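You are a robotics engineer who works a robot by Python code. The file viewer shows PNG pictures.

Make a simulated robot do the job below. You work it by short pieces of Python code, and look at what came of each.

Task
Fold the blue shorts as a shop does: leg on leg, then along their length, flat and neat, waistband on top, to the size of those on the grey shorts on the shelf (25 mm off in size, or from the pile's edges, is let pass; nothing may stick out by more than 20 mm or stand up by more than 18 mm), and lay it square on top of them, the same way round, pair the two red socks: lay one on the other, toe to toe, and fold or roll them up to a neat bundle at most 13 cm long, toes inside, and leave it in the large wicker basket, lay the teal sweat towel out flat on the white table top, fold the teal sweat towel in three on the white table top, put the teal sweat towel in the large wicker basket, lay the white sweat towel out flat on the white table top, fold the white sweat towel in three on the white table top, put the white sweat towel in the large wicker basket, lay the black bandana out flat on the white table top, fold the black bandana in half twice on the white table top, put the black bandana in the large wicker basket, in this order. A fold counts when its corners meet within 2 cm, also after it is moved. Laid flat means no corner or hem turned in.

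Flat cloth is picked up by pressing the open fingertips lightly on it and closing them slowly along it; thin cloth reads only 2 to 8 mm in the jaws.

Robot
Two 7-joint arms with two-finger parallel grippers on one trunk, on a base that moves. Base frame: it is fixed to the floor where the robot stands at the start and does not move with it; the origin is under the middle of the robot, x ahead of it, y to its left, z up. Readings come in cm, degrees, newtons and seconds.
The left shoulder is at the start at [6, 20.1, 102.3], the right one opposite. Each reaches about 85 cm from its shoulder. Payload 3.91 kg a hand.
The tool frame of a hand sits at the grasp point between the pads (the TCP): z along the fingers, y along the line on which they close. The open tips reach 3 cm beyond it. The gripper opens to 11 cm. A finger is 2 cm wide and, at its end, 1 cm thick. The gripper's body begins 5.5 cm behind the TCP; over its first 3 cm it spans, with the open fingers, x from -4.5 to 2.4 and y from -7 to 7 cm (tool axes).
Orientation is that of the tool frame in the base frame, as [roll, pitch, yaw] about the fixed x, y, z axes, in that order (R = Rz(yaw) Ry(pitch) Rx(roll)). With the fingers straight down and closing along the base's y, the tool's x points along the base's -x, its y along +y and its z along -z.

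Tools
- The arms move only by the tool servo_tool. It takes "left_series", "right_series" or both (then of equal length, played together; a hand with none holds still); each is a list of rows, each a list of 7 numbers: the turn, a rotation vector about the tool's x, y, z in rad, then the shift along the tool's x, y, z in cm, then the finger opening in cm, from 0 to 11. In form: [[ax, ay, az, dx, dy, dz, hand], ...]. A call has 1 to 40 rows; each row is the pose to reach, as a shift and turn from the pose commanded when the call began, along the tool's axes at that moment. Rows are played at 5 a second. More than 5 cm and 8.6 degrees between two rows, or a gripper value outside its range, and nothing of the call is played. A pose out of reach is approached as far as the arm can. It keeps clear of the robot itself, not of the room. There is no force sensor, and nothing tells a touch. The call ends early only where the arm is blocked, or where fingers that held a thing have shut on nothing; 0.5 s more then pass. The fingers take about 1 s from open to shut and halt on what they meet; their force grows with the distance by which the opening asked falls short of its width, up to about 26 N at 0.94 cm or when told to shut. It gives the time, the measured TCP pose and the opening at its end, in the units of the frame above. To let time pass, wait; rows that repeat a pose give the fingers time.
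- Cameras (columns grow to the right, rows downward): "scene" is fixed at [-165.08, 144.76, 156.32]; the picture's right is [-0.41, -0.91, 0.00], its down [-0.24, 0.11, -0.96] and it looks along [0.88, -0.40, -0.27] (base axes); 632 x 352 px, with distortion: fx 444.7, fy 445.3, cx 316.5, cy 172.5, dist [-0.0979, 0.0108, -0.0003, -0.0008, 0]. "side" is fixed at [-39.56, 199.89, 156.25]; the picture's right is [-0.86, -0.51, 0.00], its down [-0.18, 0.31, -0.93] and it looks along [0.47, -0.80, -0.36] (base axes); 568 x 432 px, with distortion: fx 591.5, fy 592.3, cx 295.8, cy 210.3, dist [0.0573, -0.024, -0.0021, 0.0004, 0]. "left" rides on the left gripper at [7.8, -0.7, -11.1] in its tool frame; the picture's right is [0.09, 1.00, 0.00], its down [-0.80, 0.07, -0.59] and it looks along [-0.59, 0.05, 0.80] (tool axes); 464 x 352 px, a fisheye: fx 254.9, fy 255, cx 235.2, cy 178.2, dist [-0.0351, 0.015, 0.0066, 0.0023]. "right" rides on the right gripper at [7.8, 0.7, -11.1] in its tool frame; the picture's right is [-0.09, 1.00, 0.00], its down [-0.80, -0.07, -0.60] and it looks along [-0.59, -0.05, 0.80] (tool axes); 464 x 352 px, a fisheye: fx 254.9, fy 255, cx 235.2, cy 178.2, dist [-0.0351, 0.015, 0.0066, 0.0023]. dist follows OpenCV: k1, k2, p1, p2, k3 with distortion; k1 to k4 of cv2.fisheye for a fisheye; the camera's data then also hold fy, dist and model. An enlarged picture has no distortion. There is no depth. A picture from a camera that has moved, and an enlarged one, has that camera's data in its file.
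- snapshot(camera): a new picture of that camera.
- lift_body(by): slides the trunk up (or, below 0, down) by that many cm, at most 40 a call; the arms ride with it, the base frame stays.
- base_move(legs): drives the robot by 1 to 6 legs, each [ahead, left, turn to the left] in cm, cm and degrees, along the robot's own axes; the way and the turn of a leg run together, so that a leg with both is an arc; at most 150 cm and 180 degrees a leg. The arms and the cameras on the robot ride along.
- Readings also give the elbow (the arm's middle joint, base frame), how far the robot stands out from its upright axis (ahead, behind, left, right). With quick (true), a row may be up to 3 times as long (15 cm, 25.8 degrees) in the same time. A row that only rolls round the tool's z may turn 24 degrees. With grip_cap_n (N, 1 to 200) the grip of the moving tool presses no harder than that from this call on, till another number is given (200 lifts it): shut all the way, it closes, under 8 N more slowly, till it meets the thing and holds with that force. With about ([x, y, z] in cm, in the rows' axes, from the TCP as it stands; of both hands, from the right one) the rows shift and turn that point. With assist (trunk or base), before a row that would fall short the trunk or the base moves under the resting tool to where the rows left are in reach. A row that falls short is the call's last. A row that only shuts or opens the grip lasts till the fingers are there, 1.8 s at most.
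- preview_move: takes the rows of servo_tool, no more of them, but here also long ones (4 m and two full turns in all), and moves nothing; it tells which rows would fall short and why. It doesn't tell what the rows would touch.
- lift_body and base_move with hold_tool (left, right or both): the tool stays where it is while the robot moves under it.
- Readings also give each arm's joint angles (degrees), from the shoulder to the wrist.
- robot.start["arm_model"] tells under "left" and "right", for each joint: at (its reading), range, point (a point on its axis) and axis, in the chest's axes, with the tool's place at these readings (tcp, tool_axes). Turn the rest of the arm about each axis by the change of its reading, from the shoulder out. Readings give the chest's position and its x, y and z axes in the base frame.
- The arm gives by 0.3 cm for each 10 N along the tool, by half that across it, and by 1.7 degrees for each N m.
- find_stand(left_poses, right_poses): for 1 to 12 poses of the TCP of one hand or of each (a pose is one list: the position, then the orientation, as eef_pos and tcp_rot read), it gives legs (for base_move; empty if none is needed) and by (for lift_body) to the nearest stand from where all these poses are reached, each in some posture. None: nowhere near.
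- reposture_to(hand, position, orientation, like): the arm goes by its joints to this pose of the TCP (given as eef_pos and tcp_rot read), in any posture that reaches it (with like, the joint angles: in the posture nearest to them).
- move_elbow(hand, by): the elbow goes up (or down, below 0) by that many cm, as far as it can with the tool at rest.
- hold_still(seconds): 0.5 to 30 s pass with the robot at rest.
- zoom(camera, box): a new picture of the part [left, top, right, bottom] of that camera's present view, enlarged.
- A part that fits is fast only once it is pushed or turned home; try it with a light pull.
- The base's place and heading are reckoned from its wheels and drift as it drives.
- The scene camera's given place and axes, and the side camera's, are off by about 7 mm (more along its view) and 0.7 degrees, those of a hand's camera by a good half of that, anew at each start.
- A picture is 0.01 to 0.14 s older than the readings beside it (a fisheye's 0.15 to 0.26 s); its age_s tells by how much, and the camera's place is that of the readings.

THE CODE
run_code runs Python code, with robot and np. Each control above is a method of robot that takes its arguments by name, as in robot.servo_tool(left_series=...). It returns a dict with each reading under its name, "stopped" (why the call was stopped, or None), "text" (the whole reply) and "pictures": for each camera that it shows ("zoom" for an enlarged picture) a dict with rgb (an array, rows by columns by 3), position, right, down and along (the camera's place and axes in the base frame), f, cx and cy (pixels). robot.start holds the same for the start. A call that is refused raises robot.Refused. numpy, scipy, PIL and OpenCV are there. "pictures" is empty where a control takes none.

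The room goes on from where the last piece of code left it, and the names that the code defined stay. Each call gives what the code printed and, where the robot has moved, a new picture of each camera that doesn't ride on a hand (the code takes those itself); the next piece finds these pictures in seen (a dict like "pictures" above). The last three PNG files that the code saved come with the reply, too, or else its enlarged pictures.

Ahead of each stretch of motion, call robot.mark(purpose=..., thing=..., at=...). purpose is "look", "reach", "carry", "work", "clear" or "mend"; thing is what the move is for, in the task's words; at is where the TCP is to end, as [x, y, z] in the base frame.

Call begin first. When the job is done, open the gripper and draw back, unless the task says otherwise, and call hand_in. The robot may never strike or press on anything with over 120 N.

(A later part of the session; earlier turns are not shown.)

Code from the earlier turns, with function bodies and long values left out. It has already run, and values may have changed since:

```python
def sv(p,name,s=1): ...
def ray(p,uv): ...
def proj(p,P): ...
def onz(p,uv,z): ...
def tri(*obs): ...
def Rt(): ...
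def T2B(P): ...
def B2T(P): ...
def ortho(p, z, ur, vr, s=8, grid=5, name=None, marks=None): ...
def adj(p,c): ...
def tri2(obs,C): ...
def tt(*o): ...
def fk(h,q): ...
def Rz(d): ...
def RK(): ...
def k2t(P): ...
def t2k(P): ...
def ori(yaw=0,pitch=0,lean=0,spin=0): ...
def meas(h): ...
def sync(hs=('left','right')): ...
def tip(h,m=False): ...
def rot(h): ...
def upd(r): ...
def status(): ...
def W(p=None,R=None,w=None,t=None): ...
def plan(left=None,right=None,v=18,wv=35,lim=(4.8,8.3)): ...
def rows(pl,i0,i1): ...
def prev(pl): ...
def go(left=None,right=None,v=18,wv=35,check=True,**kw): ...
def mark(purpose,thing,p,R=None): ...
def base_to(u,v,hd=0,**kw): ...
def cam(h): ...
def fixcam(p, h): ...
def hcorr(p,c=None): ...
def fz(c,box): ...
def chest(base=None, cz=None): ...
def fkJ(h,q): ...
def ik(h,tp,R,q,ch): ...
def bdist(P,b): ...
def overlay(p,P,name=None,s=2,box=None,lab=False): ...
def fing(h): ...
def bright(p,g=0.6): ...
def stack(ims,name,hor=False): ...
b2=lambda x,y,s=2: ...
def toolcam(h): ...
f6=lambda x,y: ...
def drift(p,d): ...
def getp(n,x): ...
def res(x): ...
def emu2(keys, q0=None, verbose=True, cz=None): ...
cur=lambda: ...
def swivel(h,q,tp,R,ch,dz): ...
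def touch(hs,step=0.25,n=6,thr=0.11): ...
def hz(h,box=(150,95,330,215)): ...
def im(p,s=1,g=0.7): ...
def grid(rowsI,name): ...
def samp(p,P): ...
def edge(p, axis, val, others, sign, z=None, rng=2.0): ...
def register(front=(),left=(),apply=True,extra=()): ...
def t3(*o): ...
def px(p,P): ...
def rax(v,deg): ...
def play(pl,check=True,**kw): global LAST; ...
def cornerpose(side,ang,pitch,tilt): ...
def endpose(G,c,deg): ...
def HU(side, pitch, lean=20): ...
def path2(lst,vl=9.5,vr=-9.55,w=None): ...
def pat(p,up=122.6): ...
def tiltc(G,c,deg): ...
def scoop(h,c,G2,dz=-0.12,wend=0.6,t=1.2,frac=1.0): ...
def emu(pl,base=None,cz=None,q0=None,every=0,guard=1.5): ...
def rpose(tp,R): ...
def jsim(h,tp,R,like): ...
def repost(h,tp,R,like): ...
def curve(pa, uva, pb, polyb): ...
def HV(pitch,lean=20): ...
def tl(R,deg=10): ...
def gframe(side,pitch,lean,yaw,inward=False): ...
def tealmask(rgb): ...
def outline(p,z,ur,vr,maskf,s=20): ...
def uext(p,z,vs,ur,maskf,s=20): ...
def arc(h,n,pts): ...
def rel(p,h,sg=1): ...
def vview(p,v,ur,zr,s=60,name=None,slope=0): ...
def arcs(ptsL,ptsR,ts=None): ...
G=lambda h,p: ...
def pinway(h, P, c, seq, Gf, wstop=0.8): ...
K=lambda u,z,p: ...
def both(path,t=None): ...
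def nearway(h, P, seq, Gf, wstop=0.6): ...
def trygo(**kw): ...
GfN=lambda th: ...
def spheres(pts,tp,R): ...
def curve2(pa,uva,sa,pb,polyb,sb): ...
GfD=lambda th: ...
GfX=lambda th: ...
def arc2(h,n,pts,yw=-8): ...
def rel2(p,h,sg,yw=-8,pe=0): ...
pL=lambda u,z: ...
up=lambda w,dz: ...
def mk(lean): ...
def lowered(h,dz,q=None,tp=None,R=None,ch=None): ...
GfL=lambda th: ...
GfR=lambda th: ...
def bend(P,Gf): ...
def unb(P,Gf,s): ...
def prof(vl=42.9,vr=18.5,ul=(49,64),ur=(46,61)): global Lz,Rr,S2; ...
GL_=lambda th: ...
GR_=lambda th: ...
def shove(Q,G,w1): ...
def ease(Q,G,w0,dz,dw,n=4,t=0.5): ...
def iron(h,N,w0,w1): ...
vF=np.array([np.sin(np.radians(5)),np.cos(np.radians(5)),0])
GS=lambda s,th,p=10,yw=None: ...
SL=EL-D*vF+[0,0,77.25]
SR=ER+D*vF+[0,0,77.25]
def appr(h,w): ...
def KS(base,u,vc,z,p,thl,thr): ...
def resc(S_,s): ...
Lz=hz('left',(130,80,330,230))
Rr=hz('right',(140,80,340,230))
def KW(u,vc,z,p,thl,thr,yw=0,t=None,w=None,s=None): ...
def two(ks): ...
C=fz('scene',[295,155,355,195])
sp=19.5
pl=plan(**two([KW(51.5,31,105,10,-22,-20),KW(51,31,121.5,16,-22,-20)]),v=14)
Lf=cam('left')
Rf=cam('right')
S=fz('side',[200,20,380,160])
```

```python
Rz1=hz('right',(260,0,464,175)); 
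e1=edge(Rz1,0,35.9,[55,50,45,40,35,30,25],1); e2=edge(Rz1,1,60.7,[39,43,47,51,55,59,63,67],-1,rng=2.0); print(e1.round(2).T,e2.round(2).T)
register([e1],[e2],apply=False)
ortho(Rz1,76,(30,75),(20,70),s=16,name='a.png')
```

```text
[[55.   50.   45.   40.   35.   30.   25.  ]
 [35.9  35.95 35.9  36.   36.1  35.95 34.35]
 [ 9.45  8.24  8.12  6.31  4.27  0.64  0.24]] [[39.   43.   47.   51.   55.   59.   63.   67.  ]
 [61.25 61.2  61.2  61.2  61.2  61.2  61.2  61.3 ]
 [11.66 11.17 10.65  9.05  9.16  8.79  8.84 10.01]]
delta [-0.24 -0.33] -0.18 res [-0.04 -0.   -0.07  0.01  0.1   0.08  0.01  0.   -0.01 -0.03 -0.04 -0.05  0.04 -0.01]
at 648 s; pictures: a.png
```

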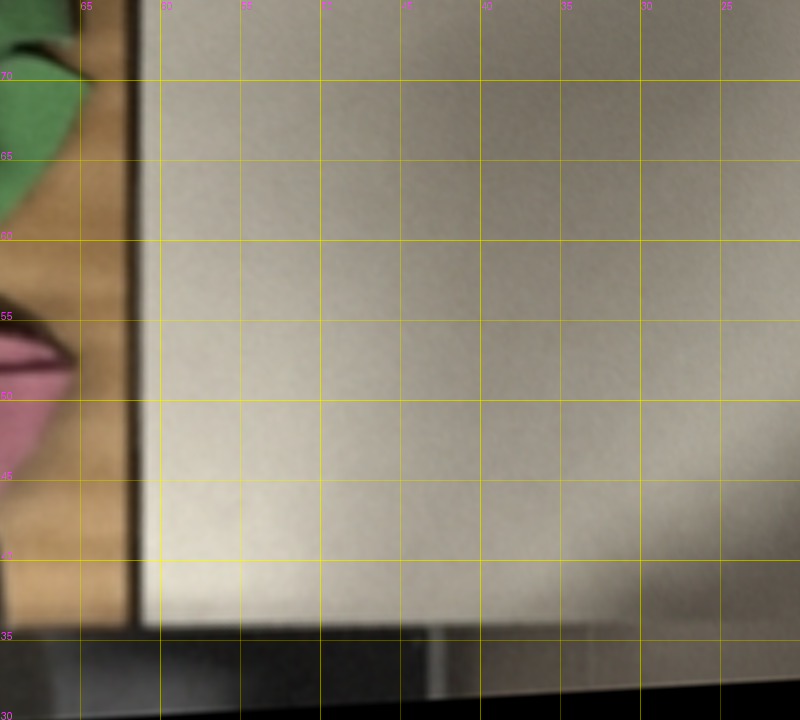

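```python
register([e1],[e2]); status()
sp=19.2
pl=plan(**two([KW(64,63.5,133.6,26,-16,-20),KW(73,63.5,133.0,33,-10,-18),KW(78.3,63.5,129.3,32,-4,-17),KW(79,63.5,125.5,28,0,-16)]),v=11); emu(pl)
mark('carry','teal sweat towel',[79,73.1,118.5]); play(pl); status()
Lf=cam('left'); Rf=cam('right'); stack([im(Lf,1.5),im(Rf,1.5)],'b.png',hor=True)
S=fz('side',[130,30,310,170]); im(S,2).save('a.png')
stack([ortho(Lf,125,(62,97),(60,90),s=18,grid=5),ortho(Rf,117.5,(62,97),(36,66),s=18,grid=5)],'c.png',hor=True)
```

```text
delta [-0.24 -0.33] -0.18 res [-0.04 -0.   -0.07  0.01  0.1   0.08  0.01  0.   -0.01 -0.03 -0.04 -0.05  0.04 -0.01]
t 648.4 base [ 8.1  61.05] -0.12 chest z 114.39
  left tip [ 53.31  73.07 133.33] dev [0. 0. 0.] 0.0 w 0.49 elbow [ 21.8  96.8 143.5] q [30.4, 15.2, 69.4, 75.1, -22.0, 85.2, -144.2]
  right tip [ 53.23  53.61 133.34] dev [0. 0. 0.] 0.0 w 0.7 elbow [ 25.19  26.34 142.7 ] q [20.8, 20.5, 71.3, 74.3, -31.1, 87.2, -134.0]
left rows 16 q [  -8.   54.   46.   29.  -66.   87. -159.] elbow [ 41.  84. 134.] wrist [ 68.  73. 146.] err 0.03 {'upper': 2.6, 'bfront': 6.5, 'bleft': 6.7}
right rows 16 q [  -4.   55.   54.   32.  -60.   81. -151.] elbow [ 42.  36. 133.] wrist [ 68.  48. 145.] err 0.04 {'upper': 3.3, 'bfront': 5.3, 'bright': 6.6}
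arm-arm 7.0
t 652.8 base [ 8.1  61.06] -0.12 chest z 114.35
  left tip [ 79.07  73.05 125.55] dev [ 0.07 -0.05  0.05] 0.27 w 0.48 elbow [ 40.99  84.4  134.7 ] q [-8.8, 53.5, 43.0, 29.2, -63.7, 86.0, -158.7]
  right tip [ 78.91  53.89 125.61] dev [-0.09 -0.01  0.11] 0.11 w 0.7 elbow [ 41.32  35.89 133.8 ] q [-3.6, 53.7, 53.6, 33.8, -59.3, 80.5, -150.5]
at 653 s; pictures: scene, side, b.png, a.png, c.png
```

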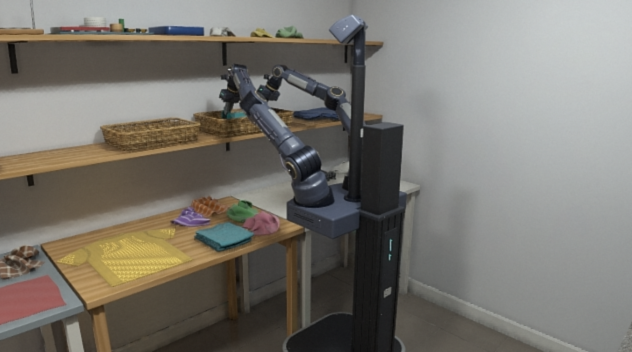

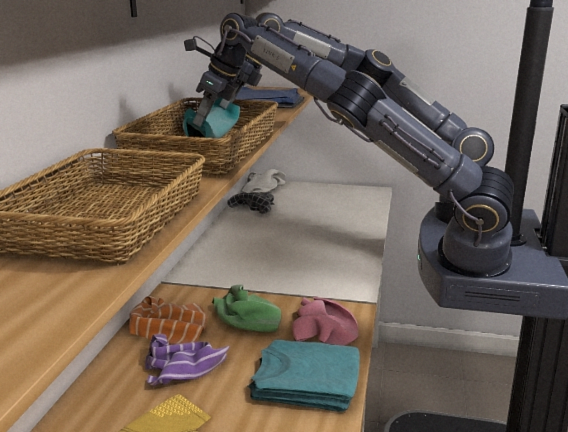

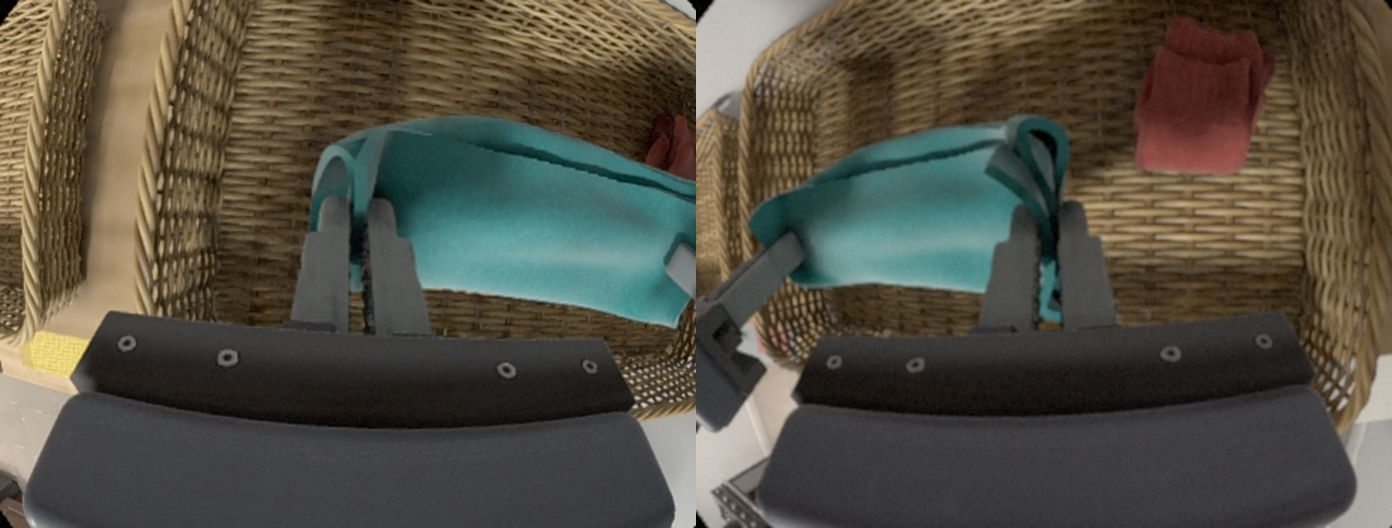

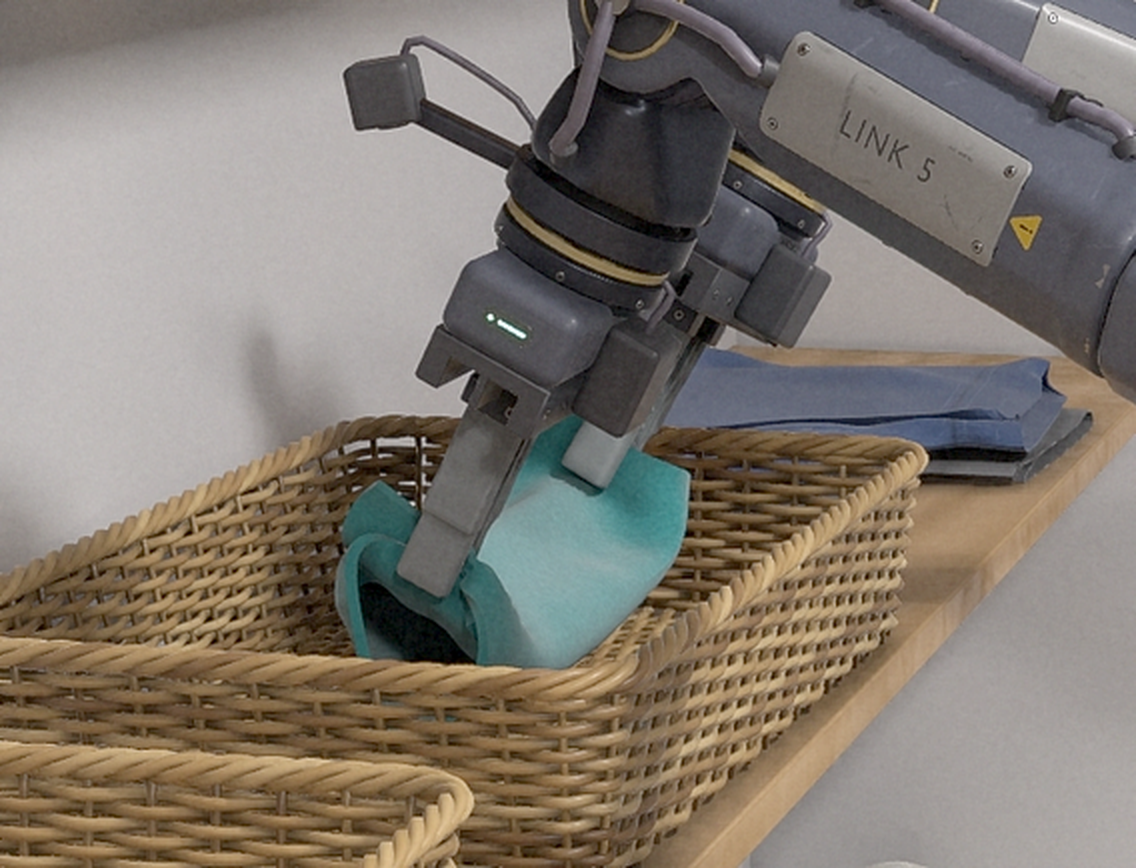

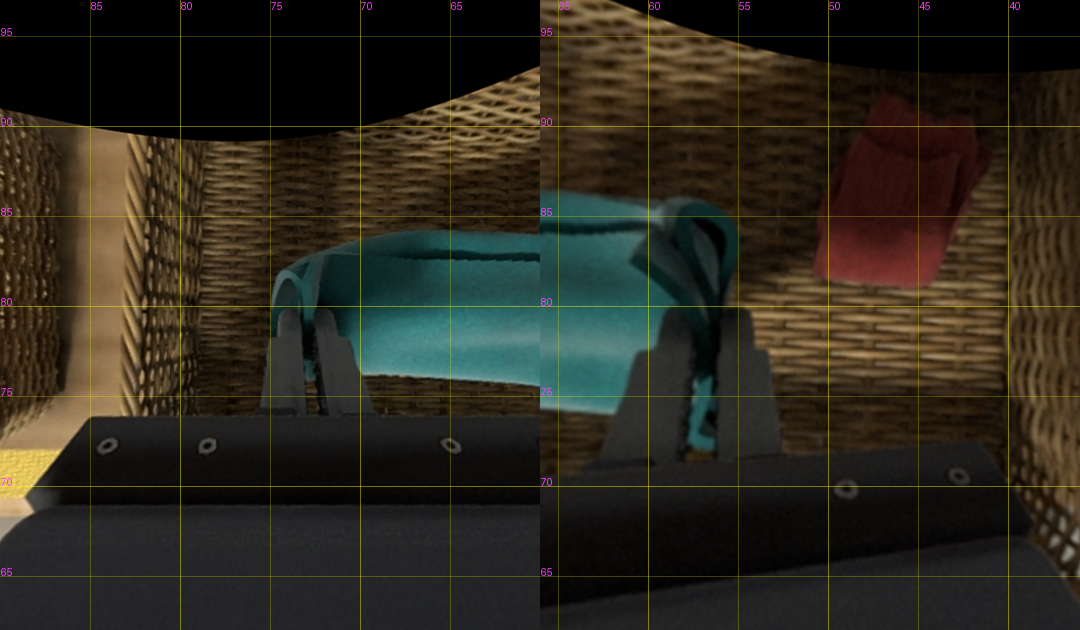

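```python
sp=19.0
pl=plan(**two([KW(79,64,122.5,24,0,-17),KW(79,64,120.2,21,0,-18)]),v=5); emu(pl,guard=1.0); play(pl); status()
Lz=hz('left',(130,40,370,220)); Rr=hz('right',(100,40,340,220)); stack([im(Lz,1.5),im(Rr,1.5)],'b.png',hor=True)
S=fz('side',[150,60,270,150]); im(S,2).save('a.png')
stack([ortho(Lz,119,(70,90),(64,80),s=36,grid=1),ortho(Rr,119,(70,90),(48,64),s=36,grid=1)],'c.png',hor=True)
```

```text
left rows 8 q [  -7.   58.   43.   28.  -62.   89. -160.] elbow [ 43.  84. 132.] wrist [ 71.  73. 142.] err 0.01 {'upper': 7.0, 'bfront': 3.2, 'bleft': 2.3}
right rows 8 q [  -2.   59.   54.   31.  -57.   82. -153.] elbow [ 43.  36. 131.] wrist [ 71.  48. 141.] err 0.01 {'upper': 7.8, 'bfront': 2.5, 'bright': 3.7}
arm-arm 7.0
t 654.9 base [ 8.1  61.06] -0.12 chest z 114.35
  left tip [ 79.11  73.44 120.22] dev [ 0.11 -0.06  0.02] 0.13 w 0.48 elbow [ 42.65  83.96 132.5 ] q [-7.6, 58.1, 42.0, 27.2, -61.8, 88.6, -160.3]
  right tip [ 78.99  54.47 120.27] dev [-0.01 -0.03  0.07] 0.18 w 0.7 elbow [ 42.94  35.9  131.4 ] q [-1.8, 58.4, 53.8, 32.6, -55.9, 81.8, -152.6]
at 655 s; pictures: scene, side, b.png, a.png, c.png
```

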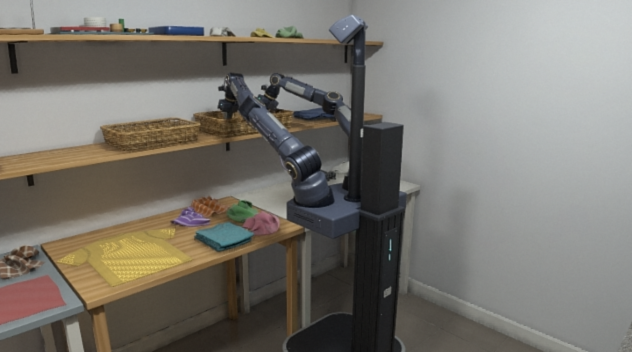

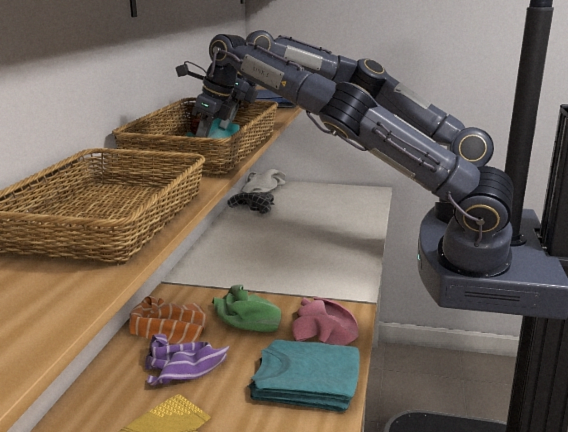

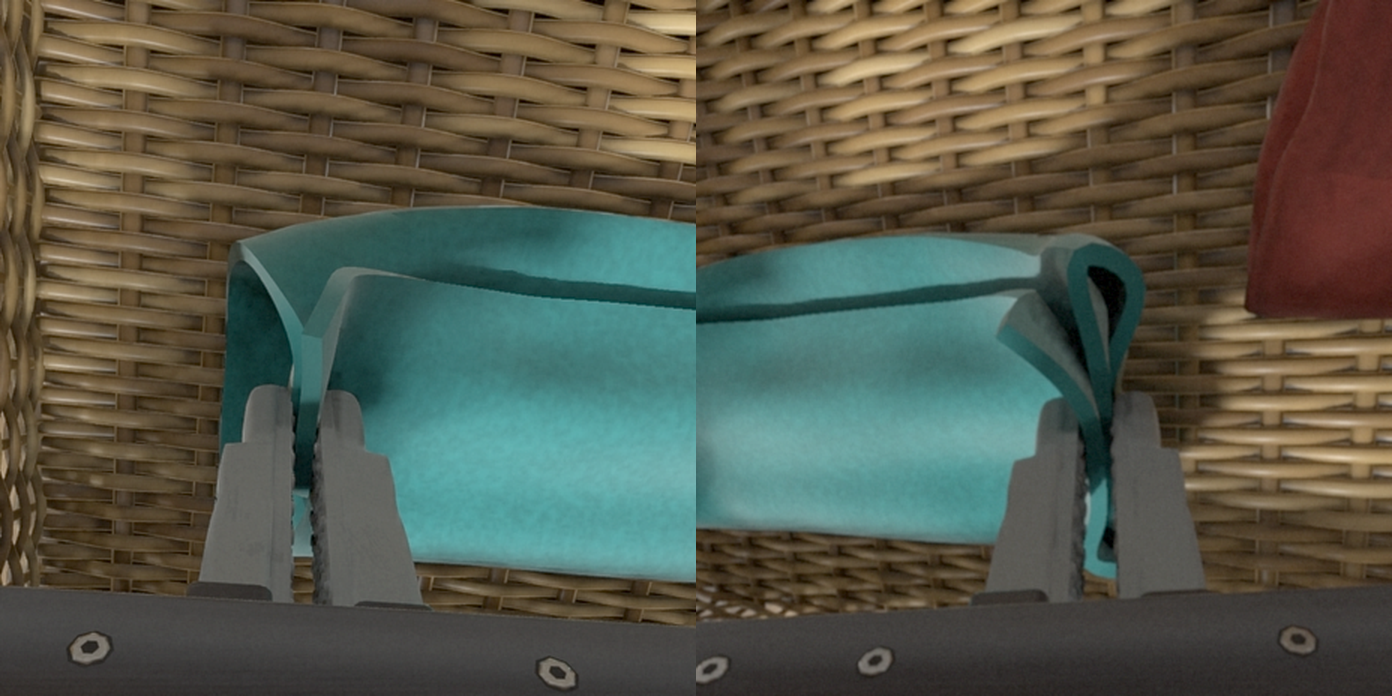

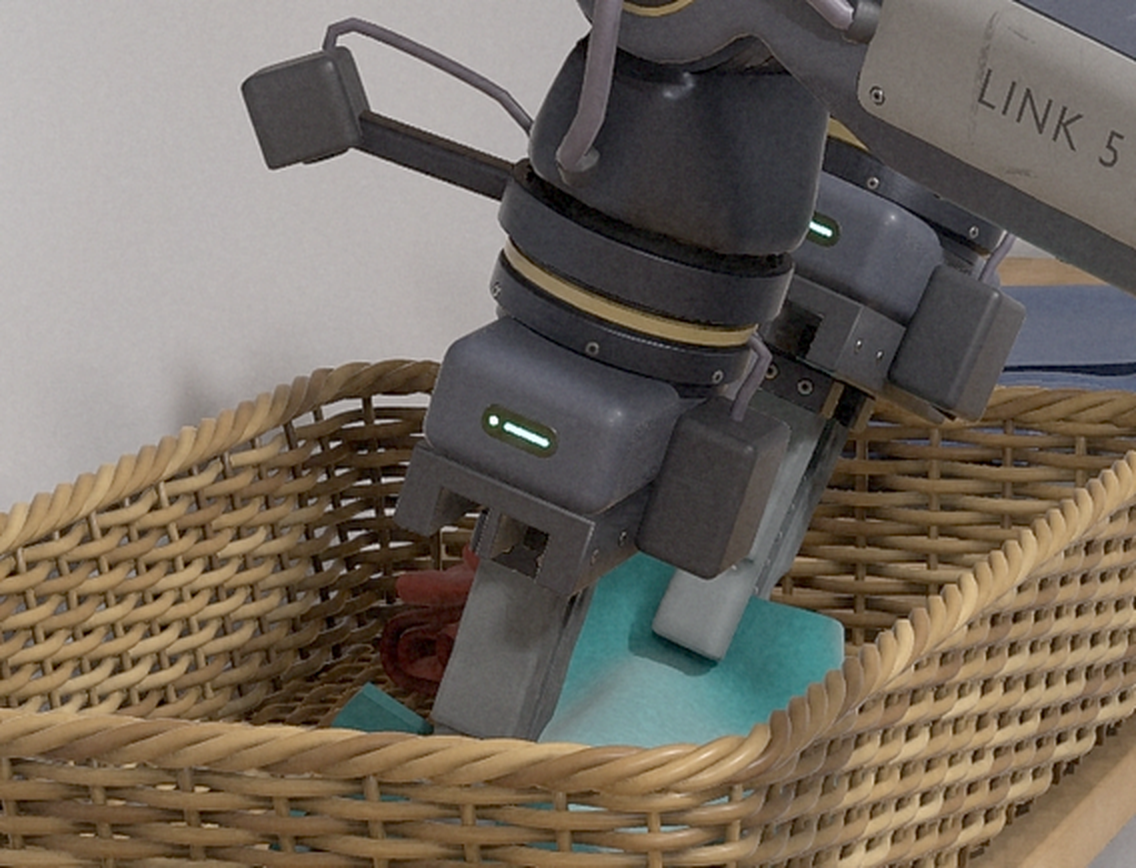

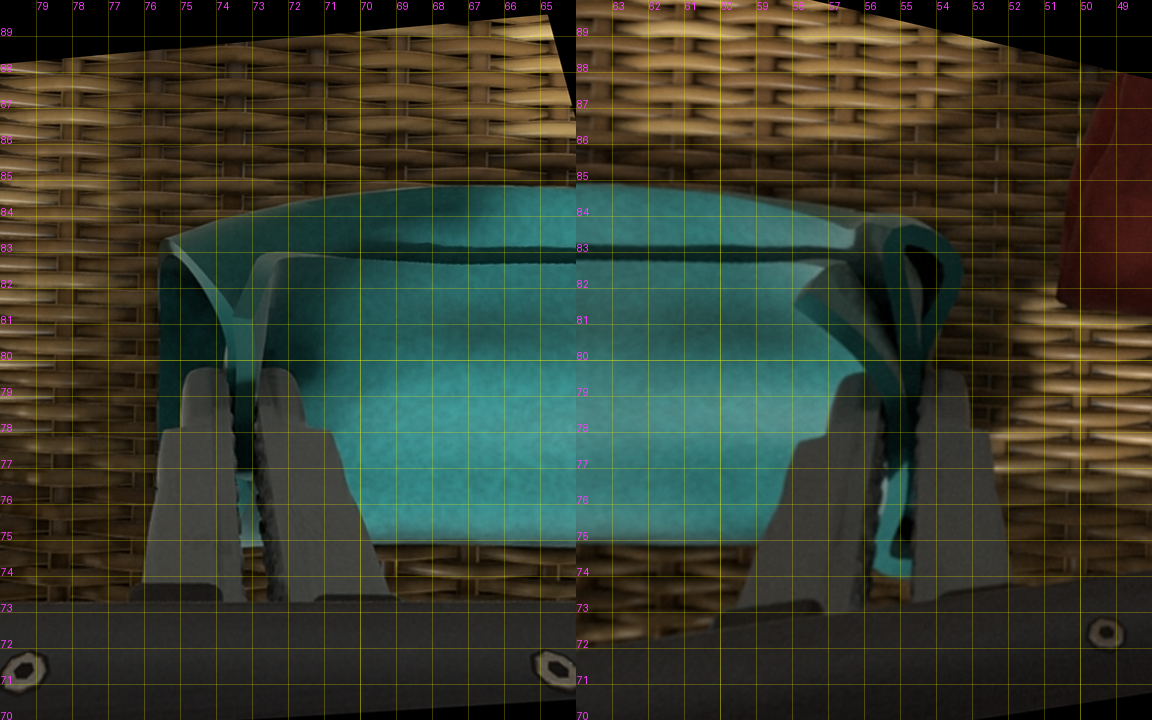

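```python
sp=18.9
pl=plan(**two([KW(79.6,64,119.6,21,0,-18,t=0.6),KW(79.7,64,118.6,20.5,0,-18,t=0.6)]),v=5); emu(pl,guard=0.8); play(pl); status()
def bl(z=118.3,name='c.png'):
    global Lz,Rr
    Lz=hz('left',(130,40,370,220)); Rr=hz('right',(100,40,340,220)); stack([im(Lz,1.5),im(Rr,1.5)],'b.png',hor=True)
    stack([ortho(Lz,z,(70,90),(64,80),s=36,grid=1),ortho(Rr,z,(70,90),(48,64),s=36,grid=1)],name,hor=True)
bl(); S=fz('side',[150,60,270,150]); im(S,2).save('a.png')
```

```text
left rows 8 q [  -7.   60.   42.   26.  -62.   88. -161.] elbow [ 43.  84. 132.] wrist [ 71.  73. 141.] err 0.01 {'bfront': 3.0, 'bleft': 1.2}
right rows 8 q [  -2.   61.   53.   30.  -56.   82. -154.] elbow [ 44.  37. 130.] wrist [ 71.  48. 140.] err 0.01 {'shelf': 7.9, 'bfront': 2.5, 'bright': 3.3}
arm-arm 7.2
t 657.6 base [ 8.1  61.06] -0.12 chest z 114.54
  left tip [ 79.72  73.42 118.71] dev [ 0.02 -0.03  0.11] 0.24 w 0.48 elbow [ 43.41  83.98 131.4 ] q [-6.6, 60.5, 45.8, 26.2, -65.4, 88.7, -160.4]
  right tip [ 79.67  54.52 118.7 ] dev [-0.03 -0.03  0.1 ] 0.15 w 0.7 elbow [ 43.53  36.31 130.6 ] q [-1.9, 60.3, 53.2, 31.3, -55.9, 81.3, -153.6]
at 658 s; pictures: scene, side, b.png, c.png, a.png
```

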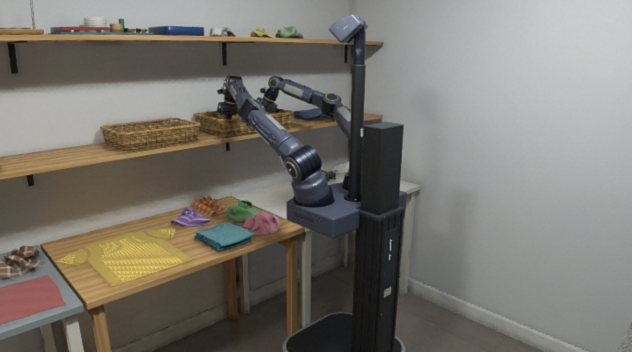

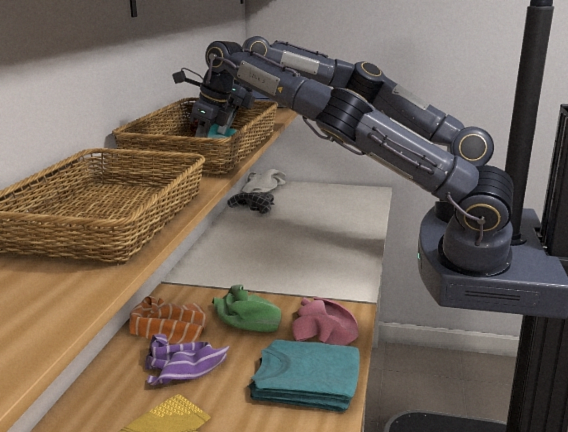

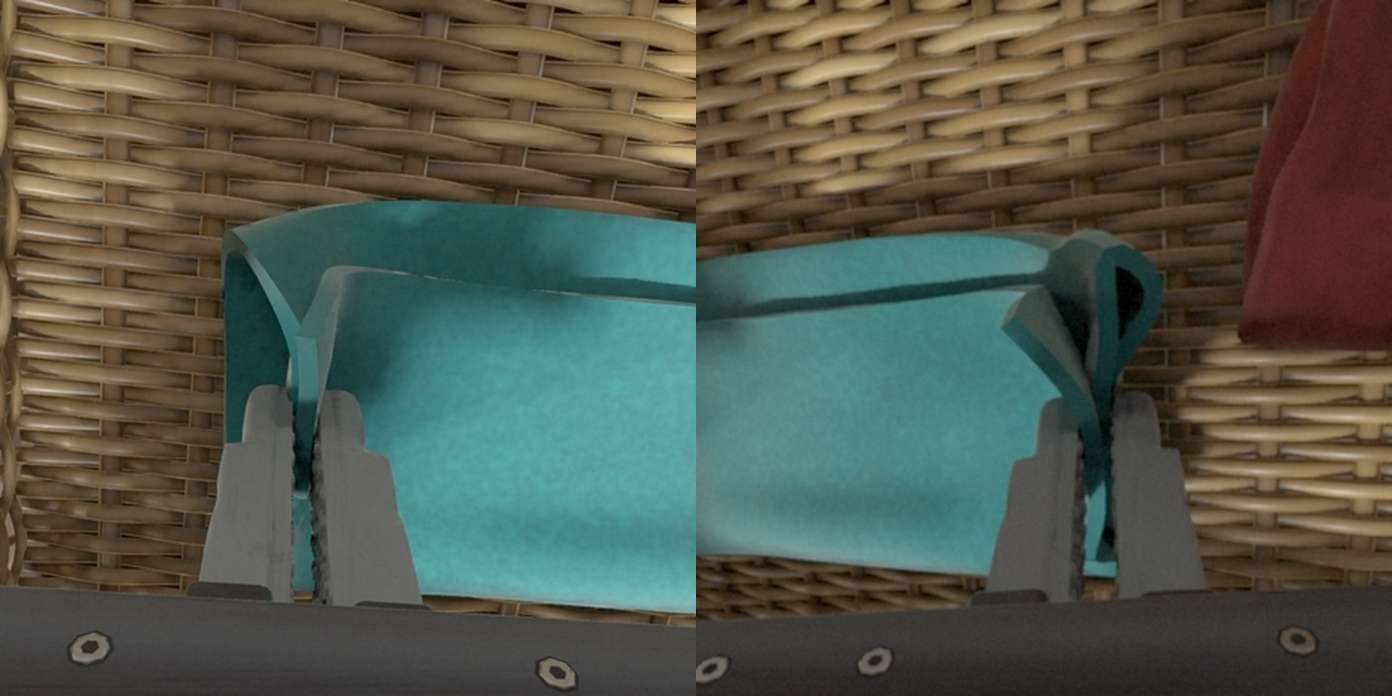

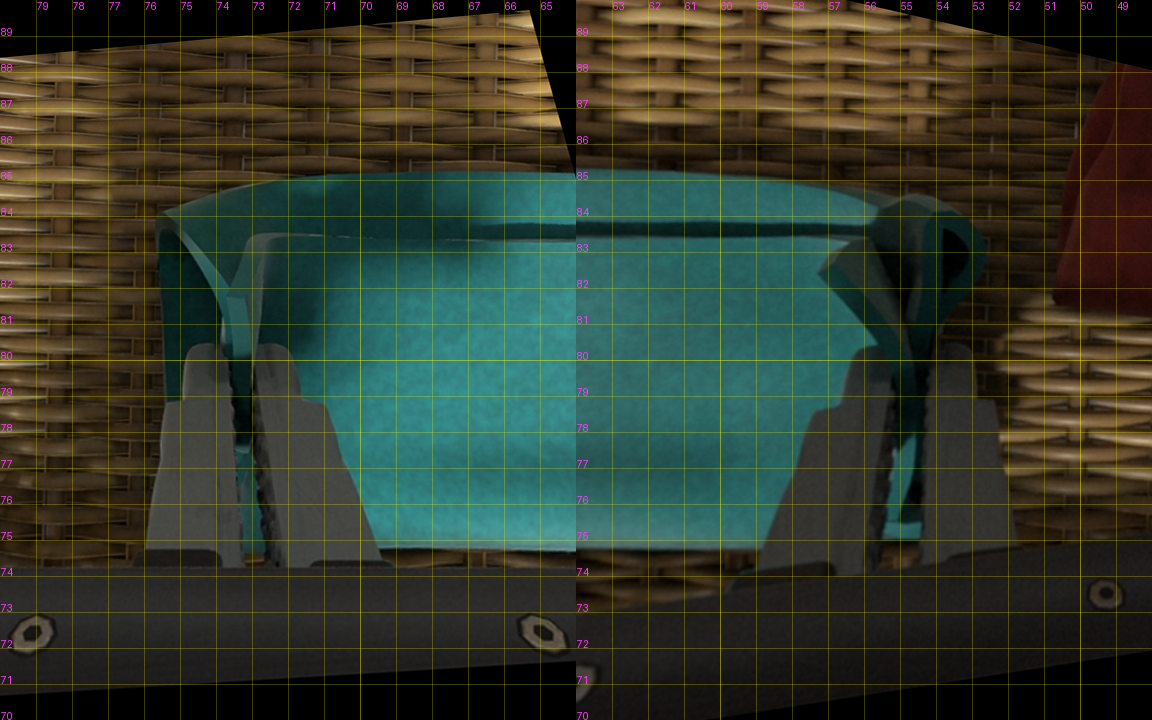

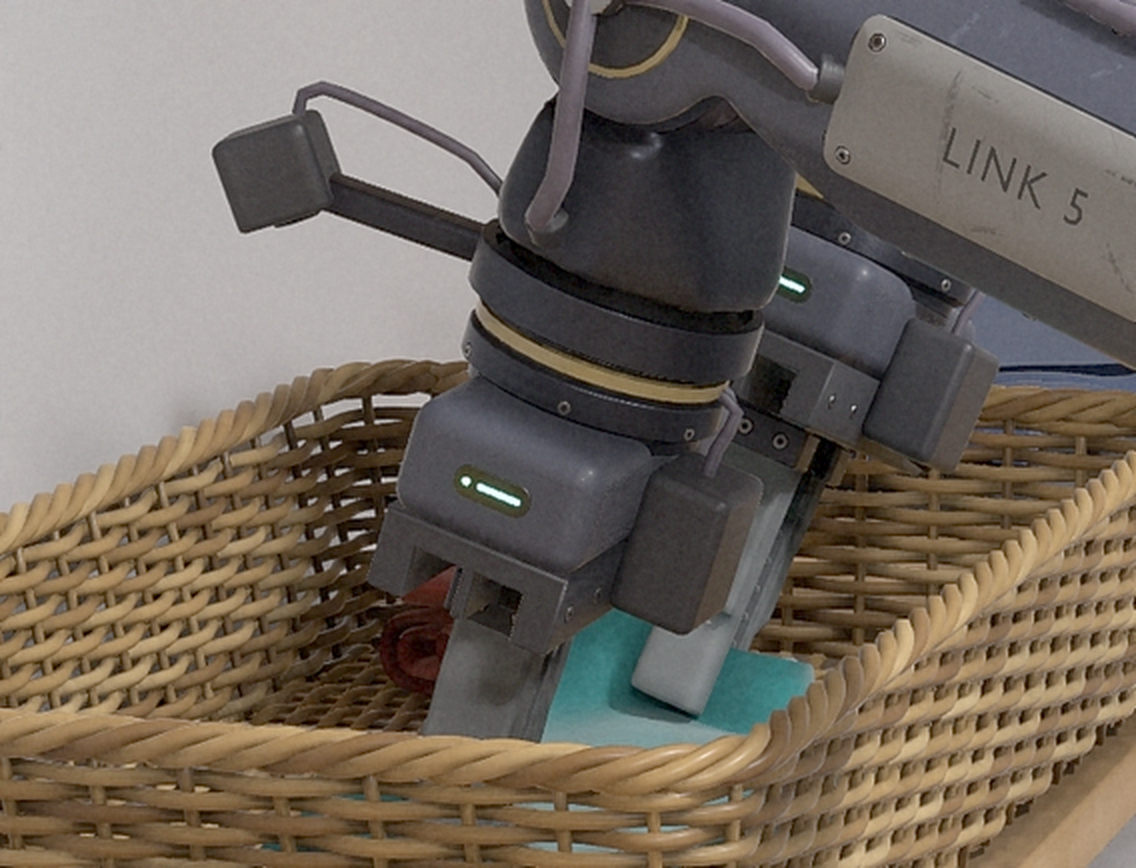

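```python
v0=np.array([0,1.,0]); IL=tip('left')-0.25*v0; IR=tip('right')+0.35*v0+[0,0,0.1]
GL2=lambda th:GS(1,th,20.5,0); GR2=lambda th:GS(-1,th,20.5,0)
pl=plan(left=pinway(None,IL+[0,0,0.1],v0,[(2,1.6,0.5),(9,3.4,0.7)],GL2),right=pinway(None,IR,-v0,[(-15,1.8,0.5),(-4,3.4,0.7)],GR2),v=6); emu(pl,guard=0.5)
mark('clear','teal sweat towel',IL+[0,1.7,0.4]); 
try: play(pl)
except RuntimeError as e: print(e)
status(); bl(); S=fz('side',[150,60,270,150]); im(S,2).save('a.png')
```

```text
left rows 8 q [ -10.   61.   41.   24.  -70.   91. -163.] elbow [ 44.  82. 131.] wrist [ 71.  71. 141.] err 0.02 {'bfront': 3.0, 'bleft': 1.2}
right rows 8 q [ -10.   63.   46.   24.  -64.   88. -158.] elbow [ 44.  40. 131.] wrist [ 71.  52. 141.] err 0.03 {'shelf': 7.9, 'bfront': 2.7, 'bright': 3.2}
arm-arm 5.9
t 659.6 base [ 8.1  61.06] -0.12 chest z 114.54
  left tip [ 79.69  74.84 118.97] dev [-0.01 -0.04  0.01] 0.23 w 3.22 elbow [ 43.32  82.4  131.6 ] q [-9.7, 61.1, 41.1, 24.9, -69.8, 90.8, -162.7]
  right tip [ 79.74  53.19 118.67] dev [ 0.04 -0.01  0.08] 0.06 w 3.25 elbow [ 43.66  40.45 131.1 ] q [-9.5, 62.2, 45.7, 24.3, -62.9, 87.7, -157.5]
at 660 s; pictures: scene, side, b.png, c.png, a.png
```

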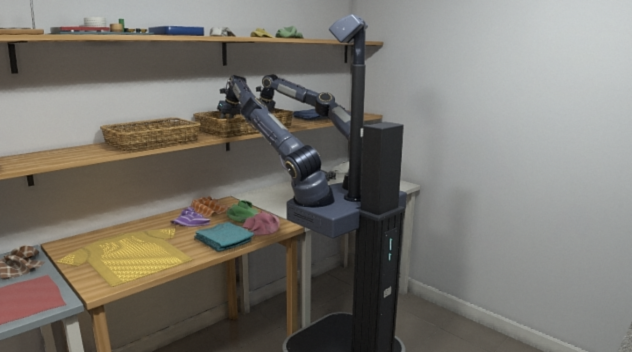

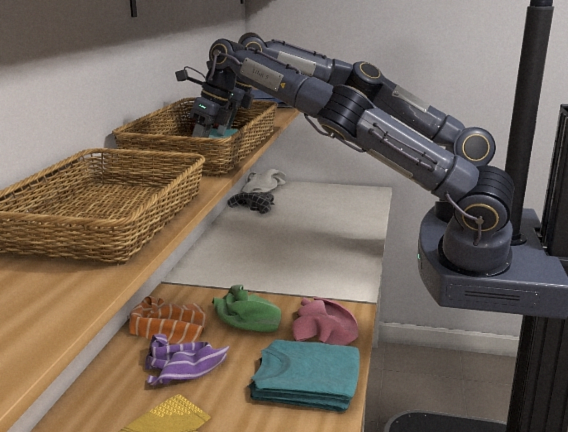

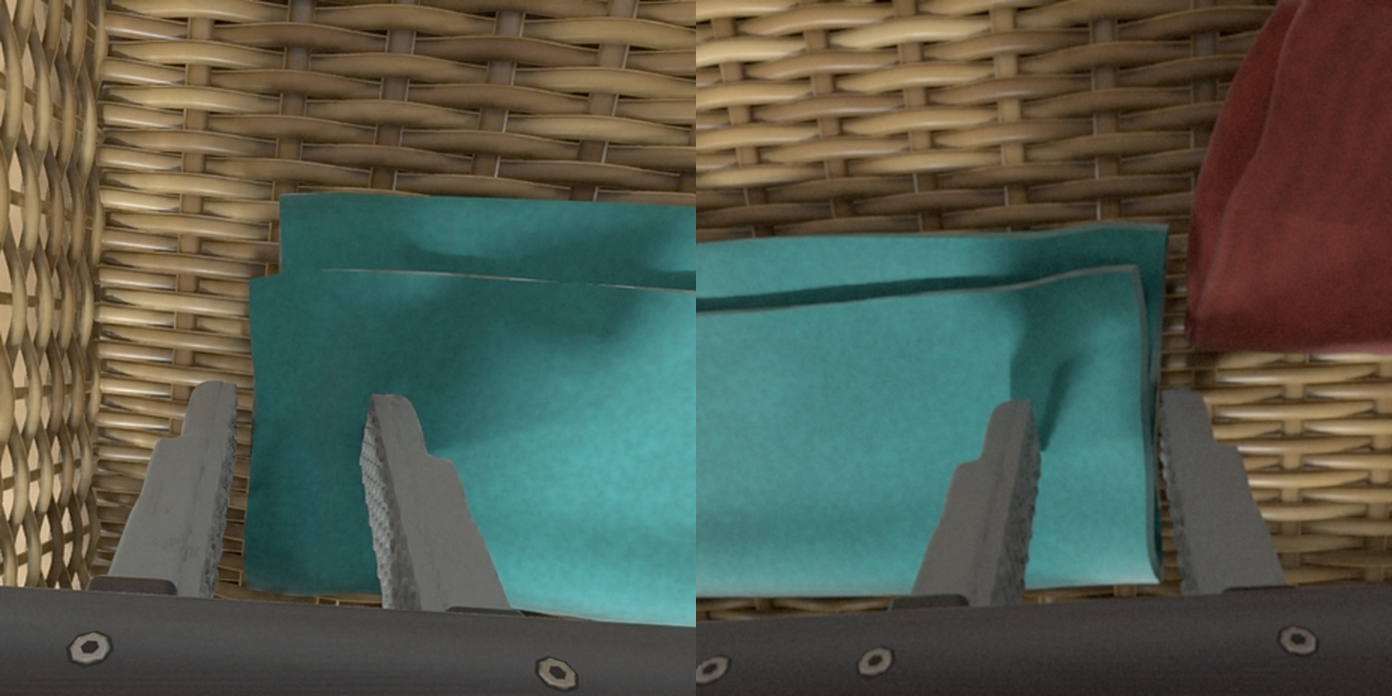

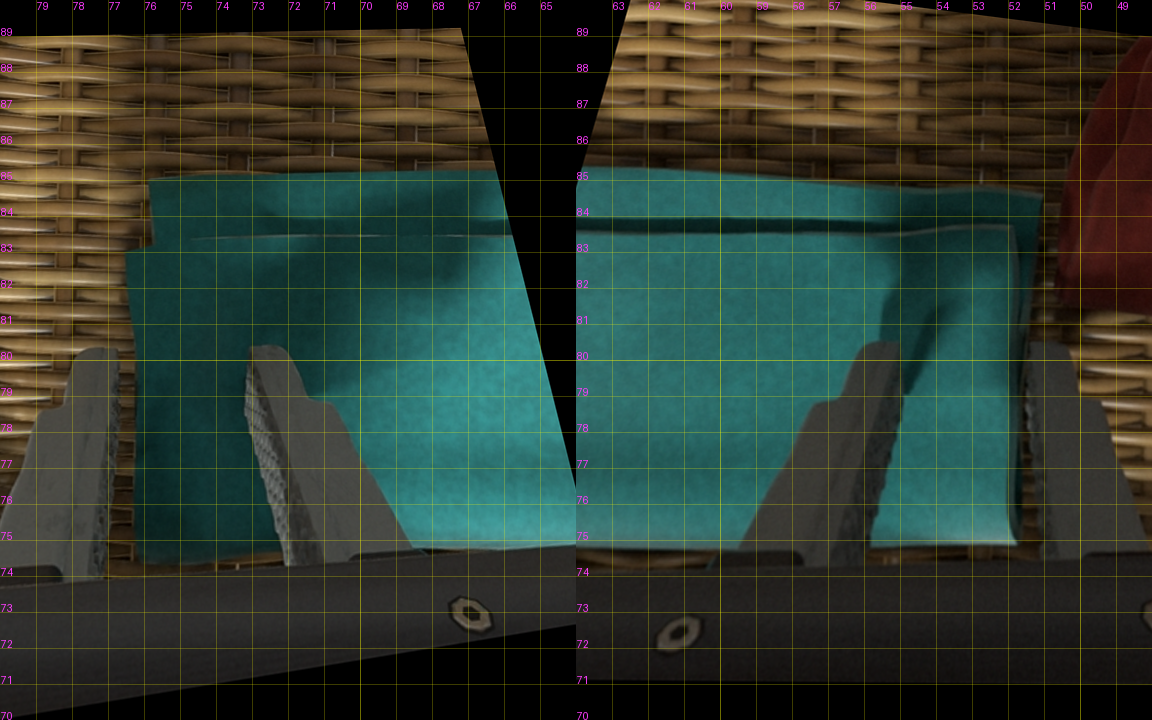

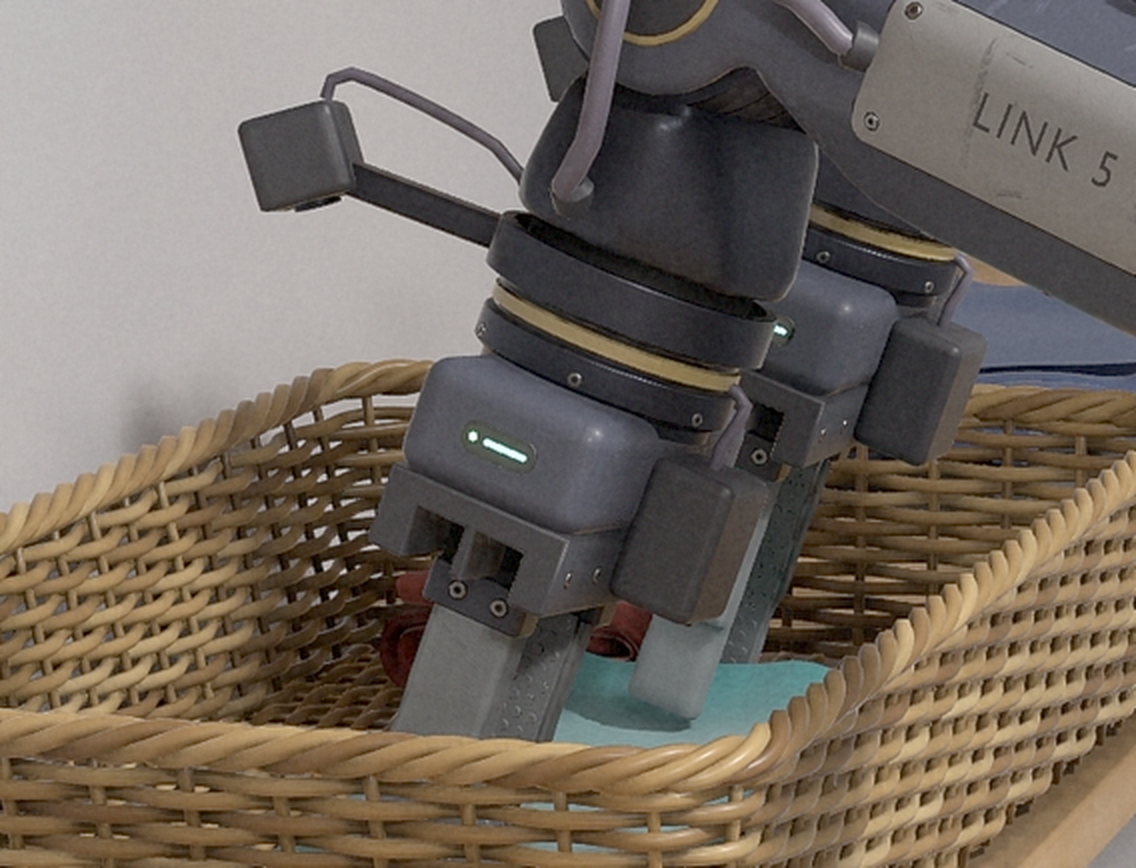

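```python
G25=GS(1,7,25,0); pr=tip('right')
pl=plan(left=[W([79.7,74.8,120.3],None,2.5,0.5),W([80.3,74.7,119.9],G25,0.6,0.8),W([80.3,74.7,118.35],t=0.7),W([81.3,74.3,118.35],t=1.0)],
        right=[W(pr+[0,0,1.5]),W([79,53.5,122.5],GS(-1,-10,26,0)),W([78.5,54,124]),W()],v=6); emu(pl,guard=0.5)
mark('mend','teal sweat towel',[81.3,74.3,118.35]); play(pl); status(); bl()
```

```text
left rows 17 q [  -7.   60.   42.   29.  -70.   84. -160.] elbow [ 44.  84. 131.] wrist [ 71.  72. 139.] err 0.03 {'bfront': 2.5, 'bleft': 1.0}
right rows 17 q [  -7.   55.   49.   32.  -60.   83. -152.] elbow [ 42.  38. 134.] wrist [ 68.  50. 145.] err 0.03 {'bfront': 3.1, 'bright': 4.5}
arm-arm 5.8
t 663.3 base [ 8.1  61.06] -0.12 chest z 114.41
  left tip [ 81.22  74.29 118.38] dev [-0.08 -0.01  0.03] 0.16 w 0.62 elbow [ 43.22  83.51 131.6 ] q [-7.8, 60.1, 41.0, 29.2, -69.2, 84.3, -159.6]
  right tip [ 78.49  53.95 124.01] dev [-0.01 -0.05  0.01] 0.22 w 3.25 elbow [ 41.79  37.32 133.6 ] q [-6.2, 55.2, 51.1, 32.8, -62.2, 83.7, -151.9]
at 663 s; pictures: scene, side, b.png, c.png
```

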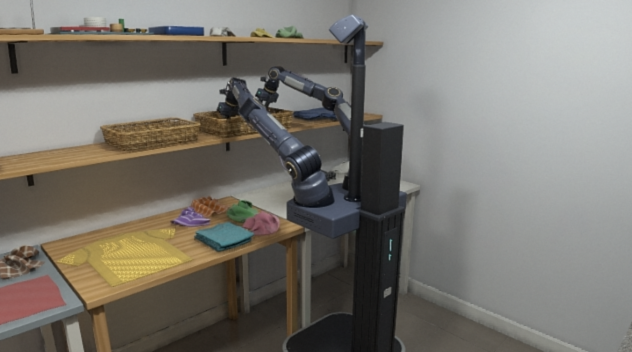

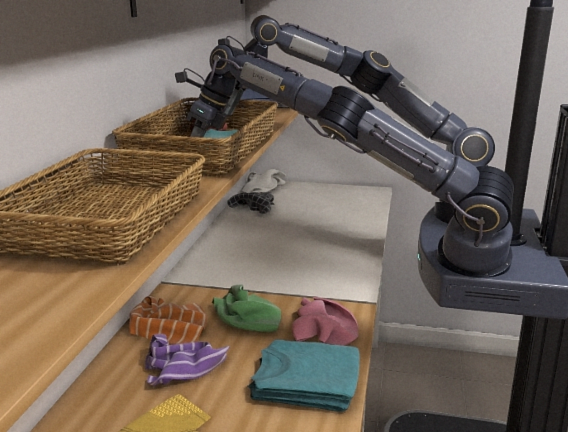

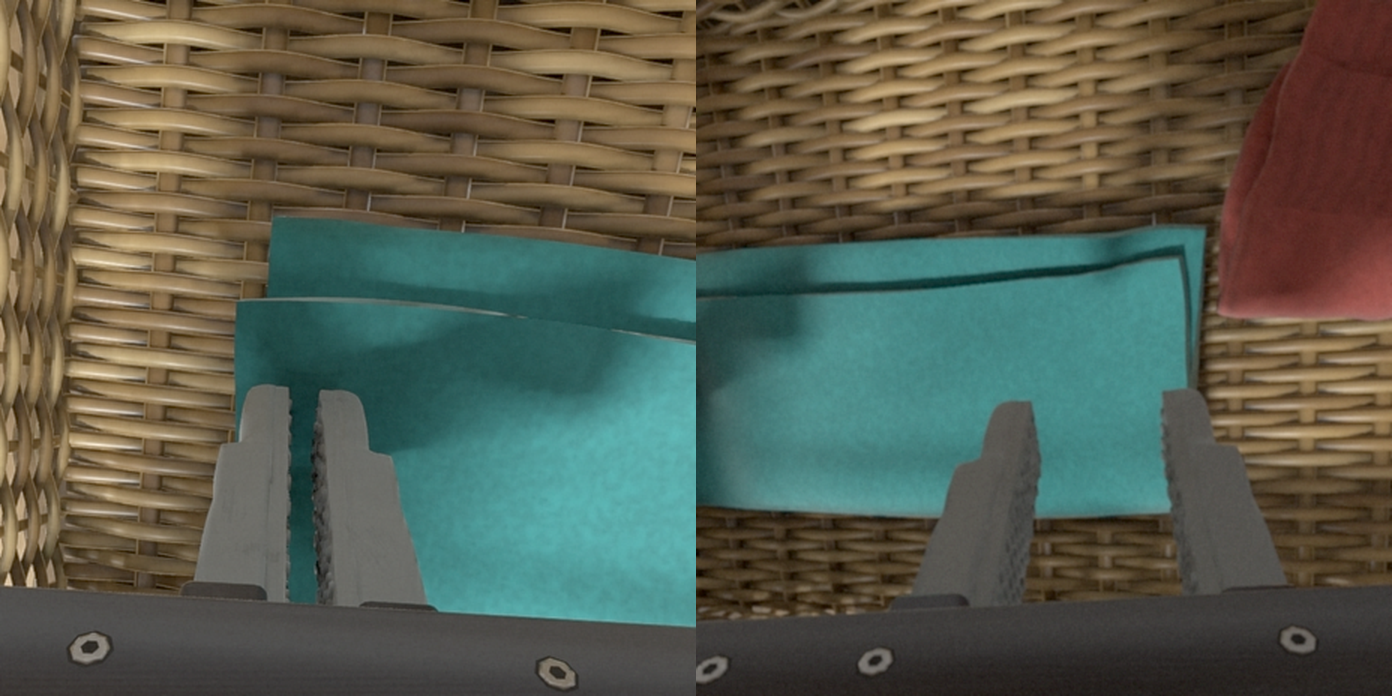

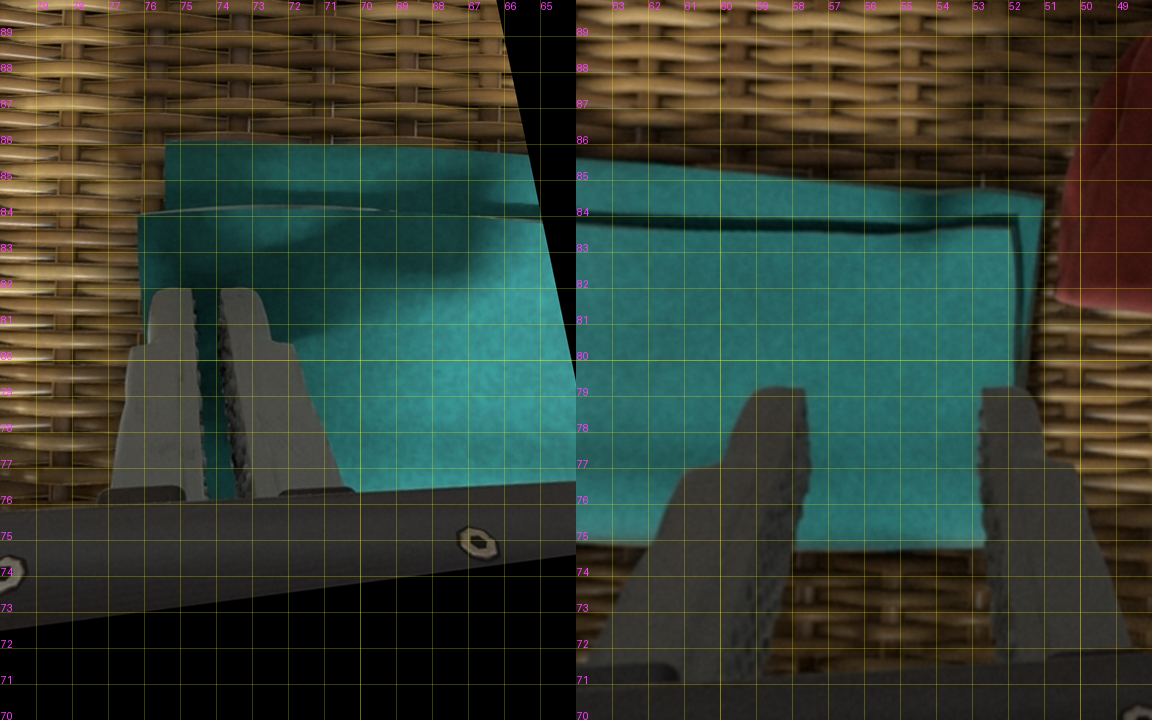

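```python
Lf=cam('left'); p,R=meas('left')
def totool(pic,uv,axis,val,h='left'):
    p,R=meas(h); d=ray(pic,np.array([uv]))[0]; o=pic['position']; 
    Rb=R; ob=Rb.T@(o-p); db=Rb.T@d; t=(val-ob[axis])/db[axis]; return ob+t*db
im(Lf,2).save('a.png'); ortho(Lf,124.8,(68,90),(74,90),s=36,grid=1,name='b.png')
```

```text
at 663 s; pictures: a.png, b.png
```

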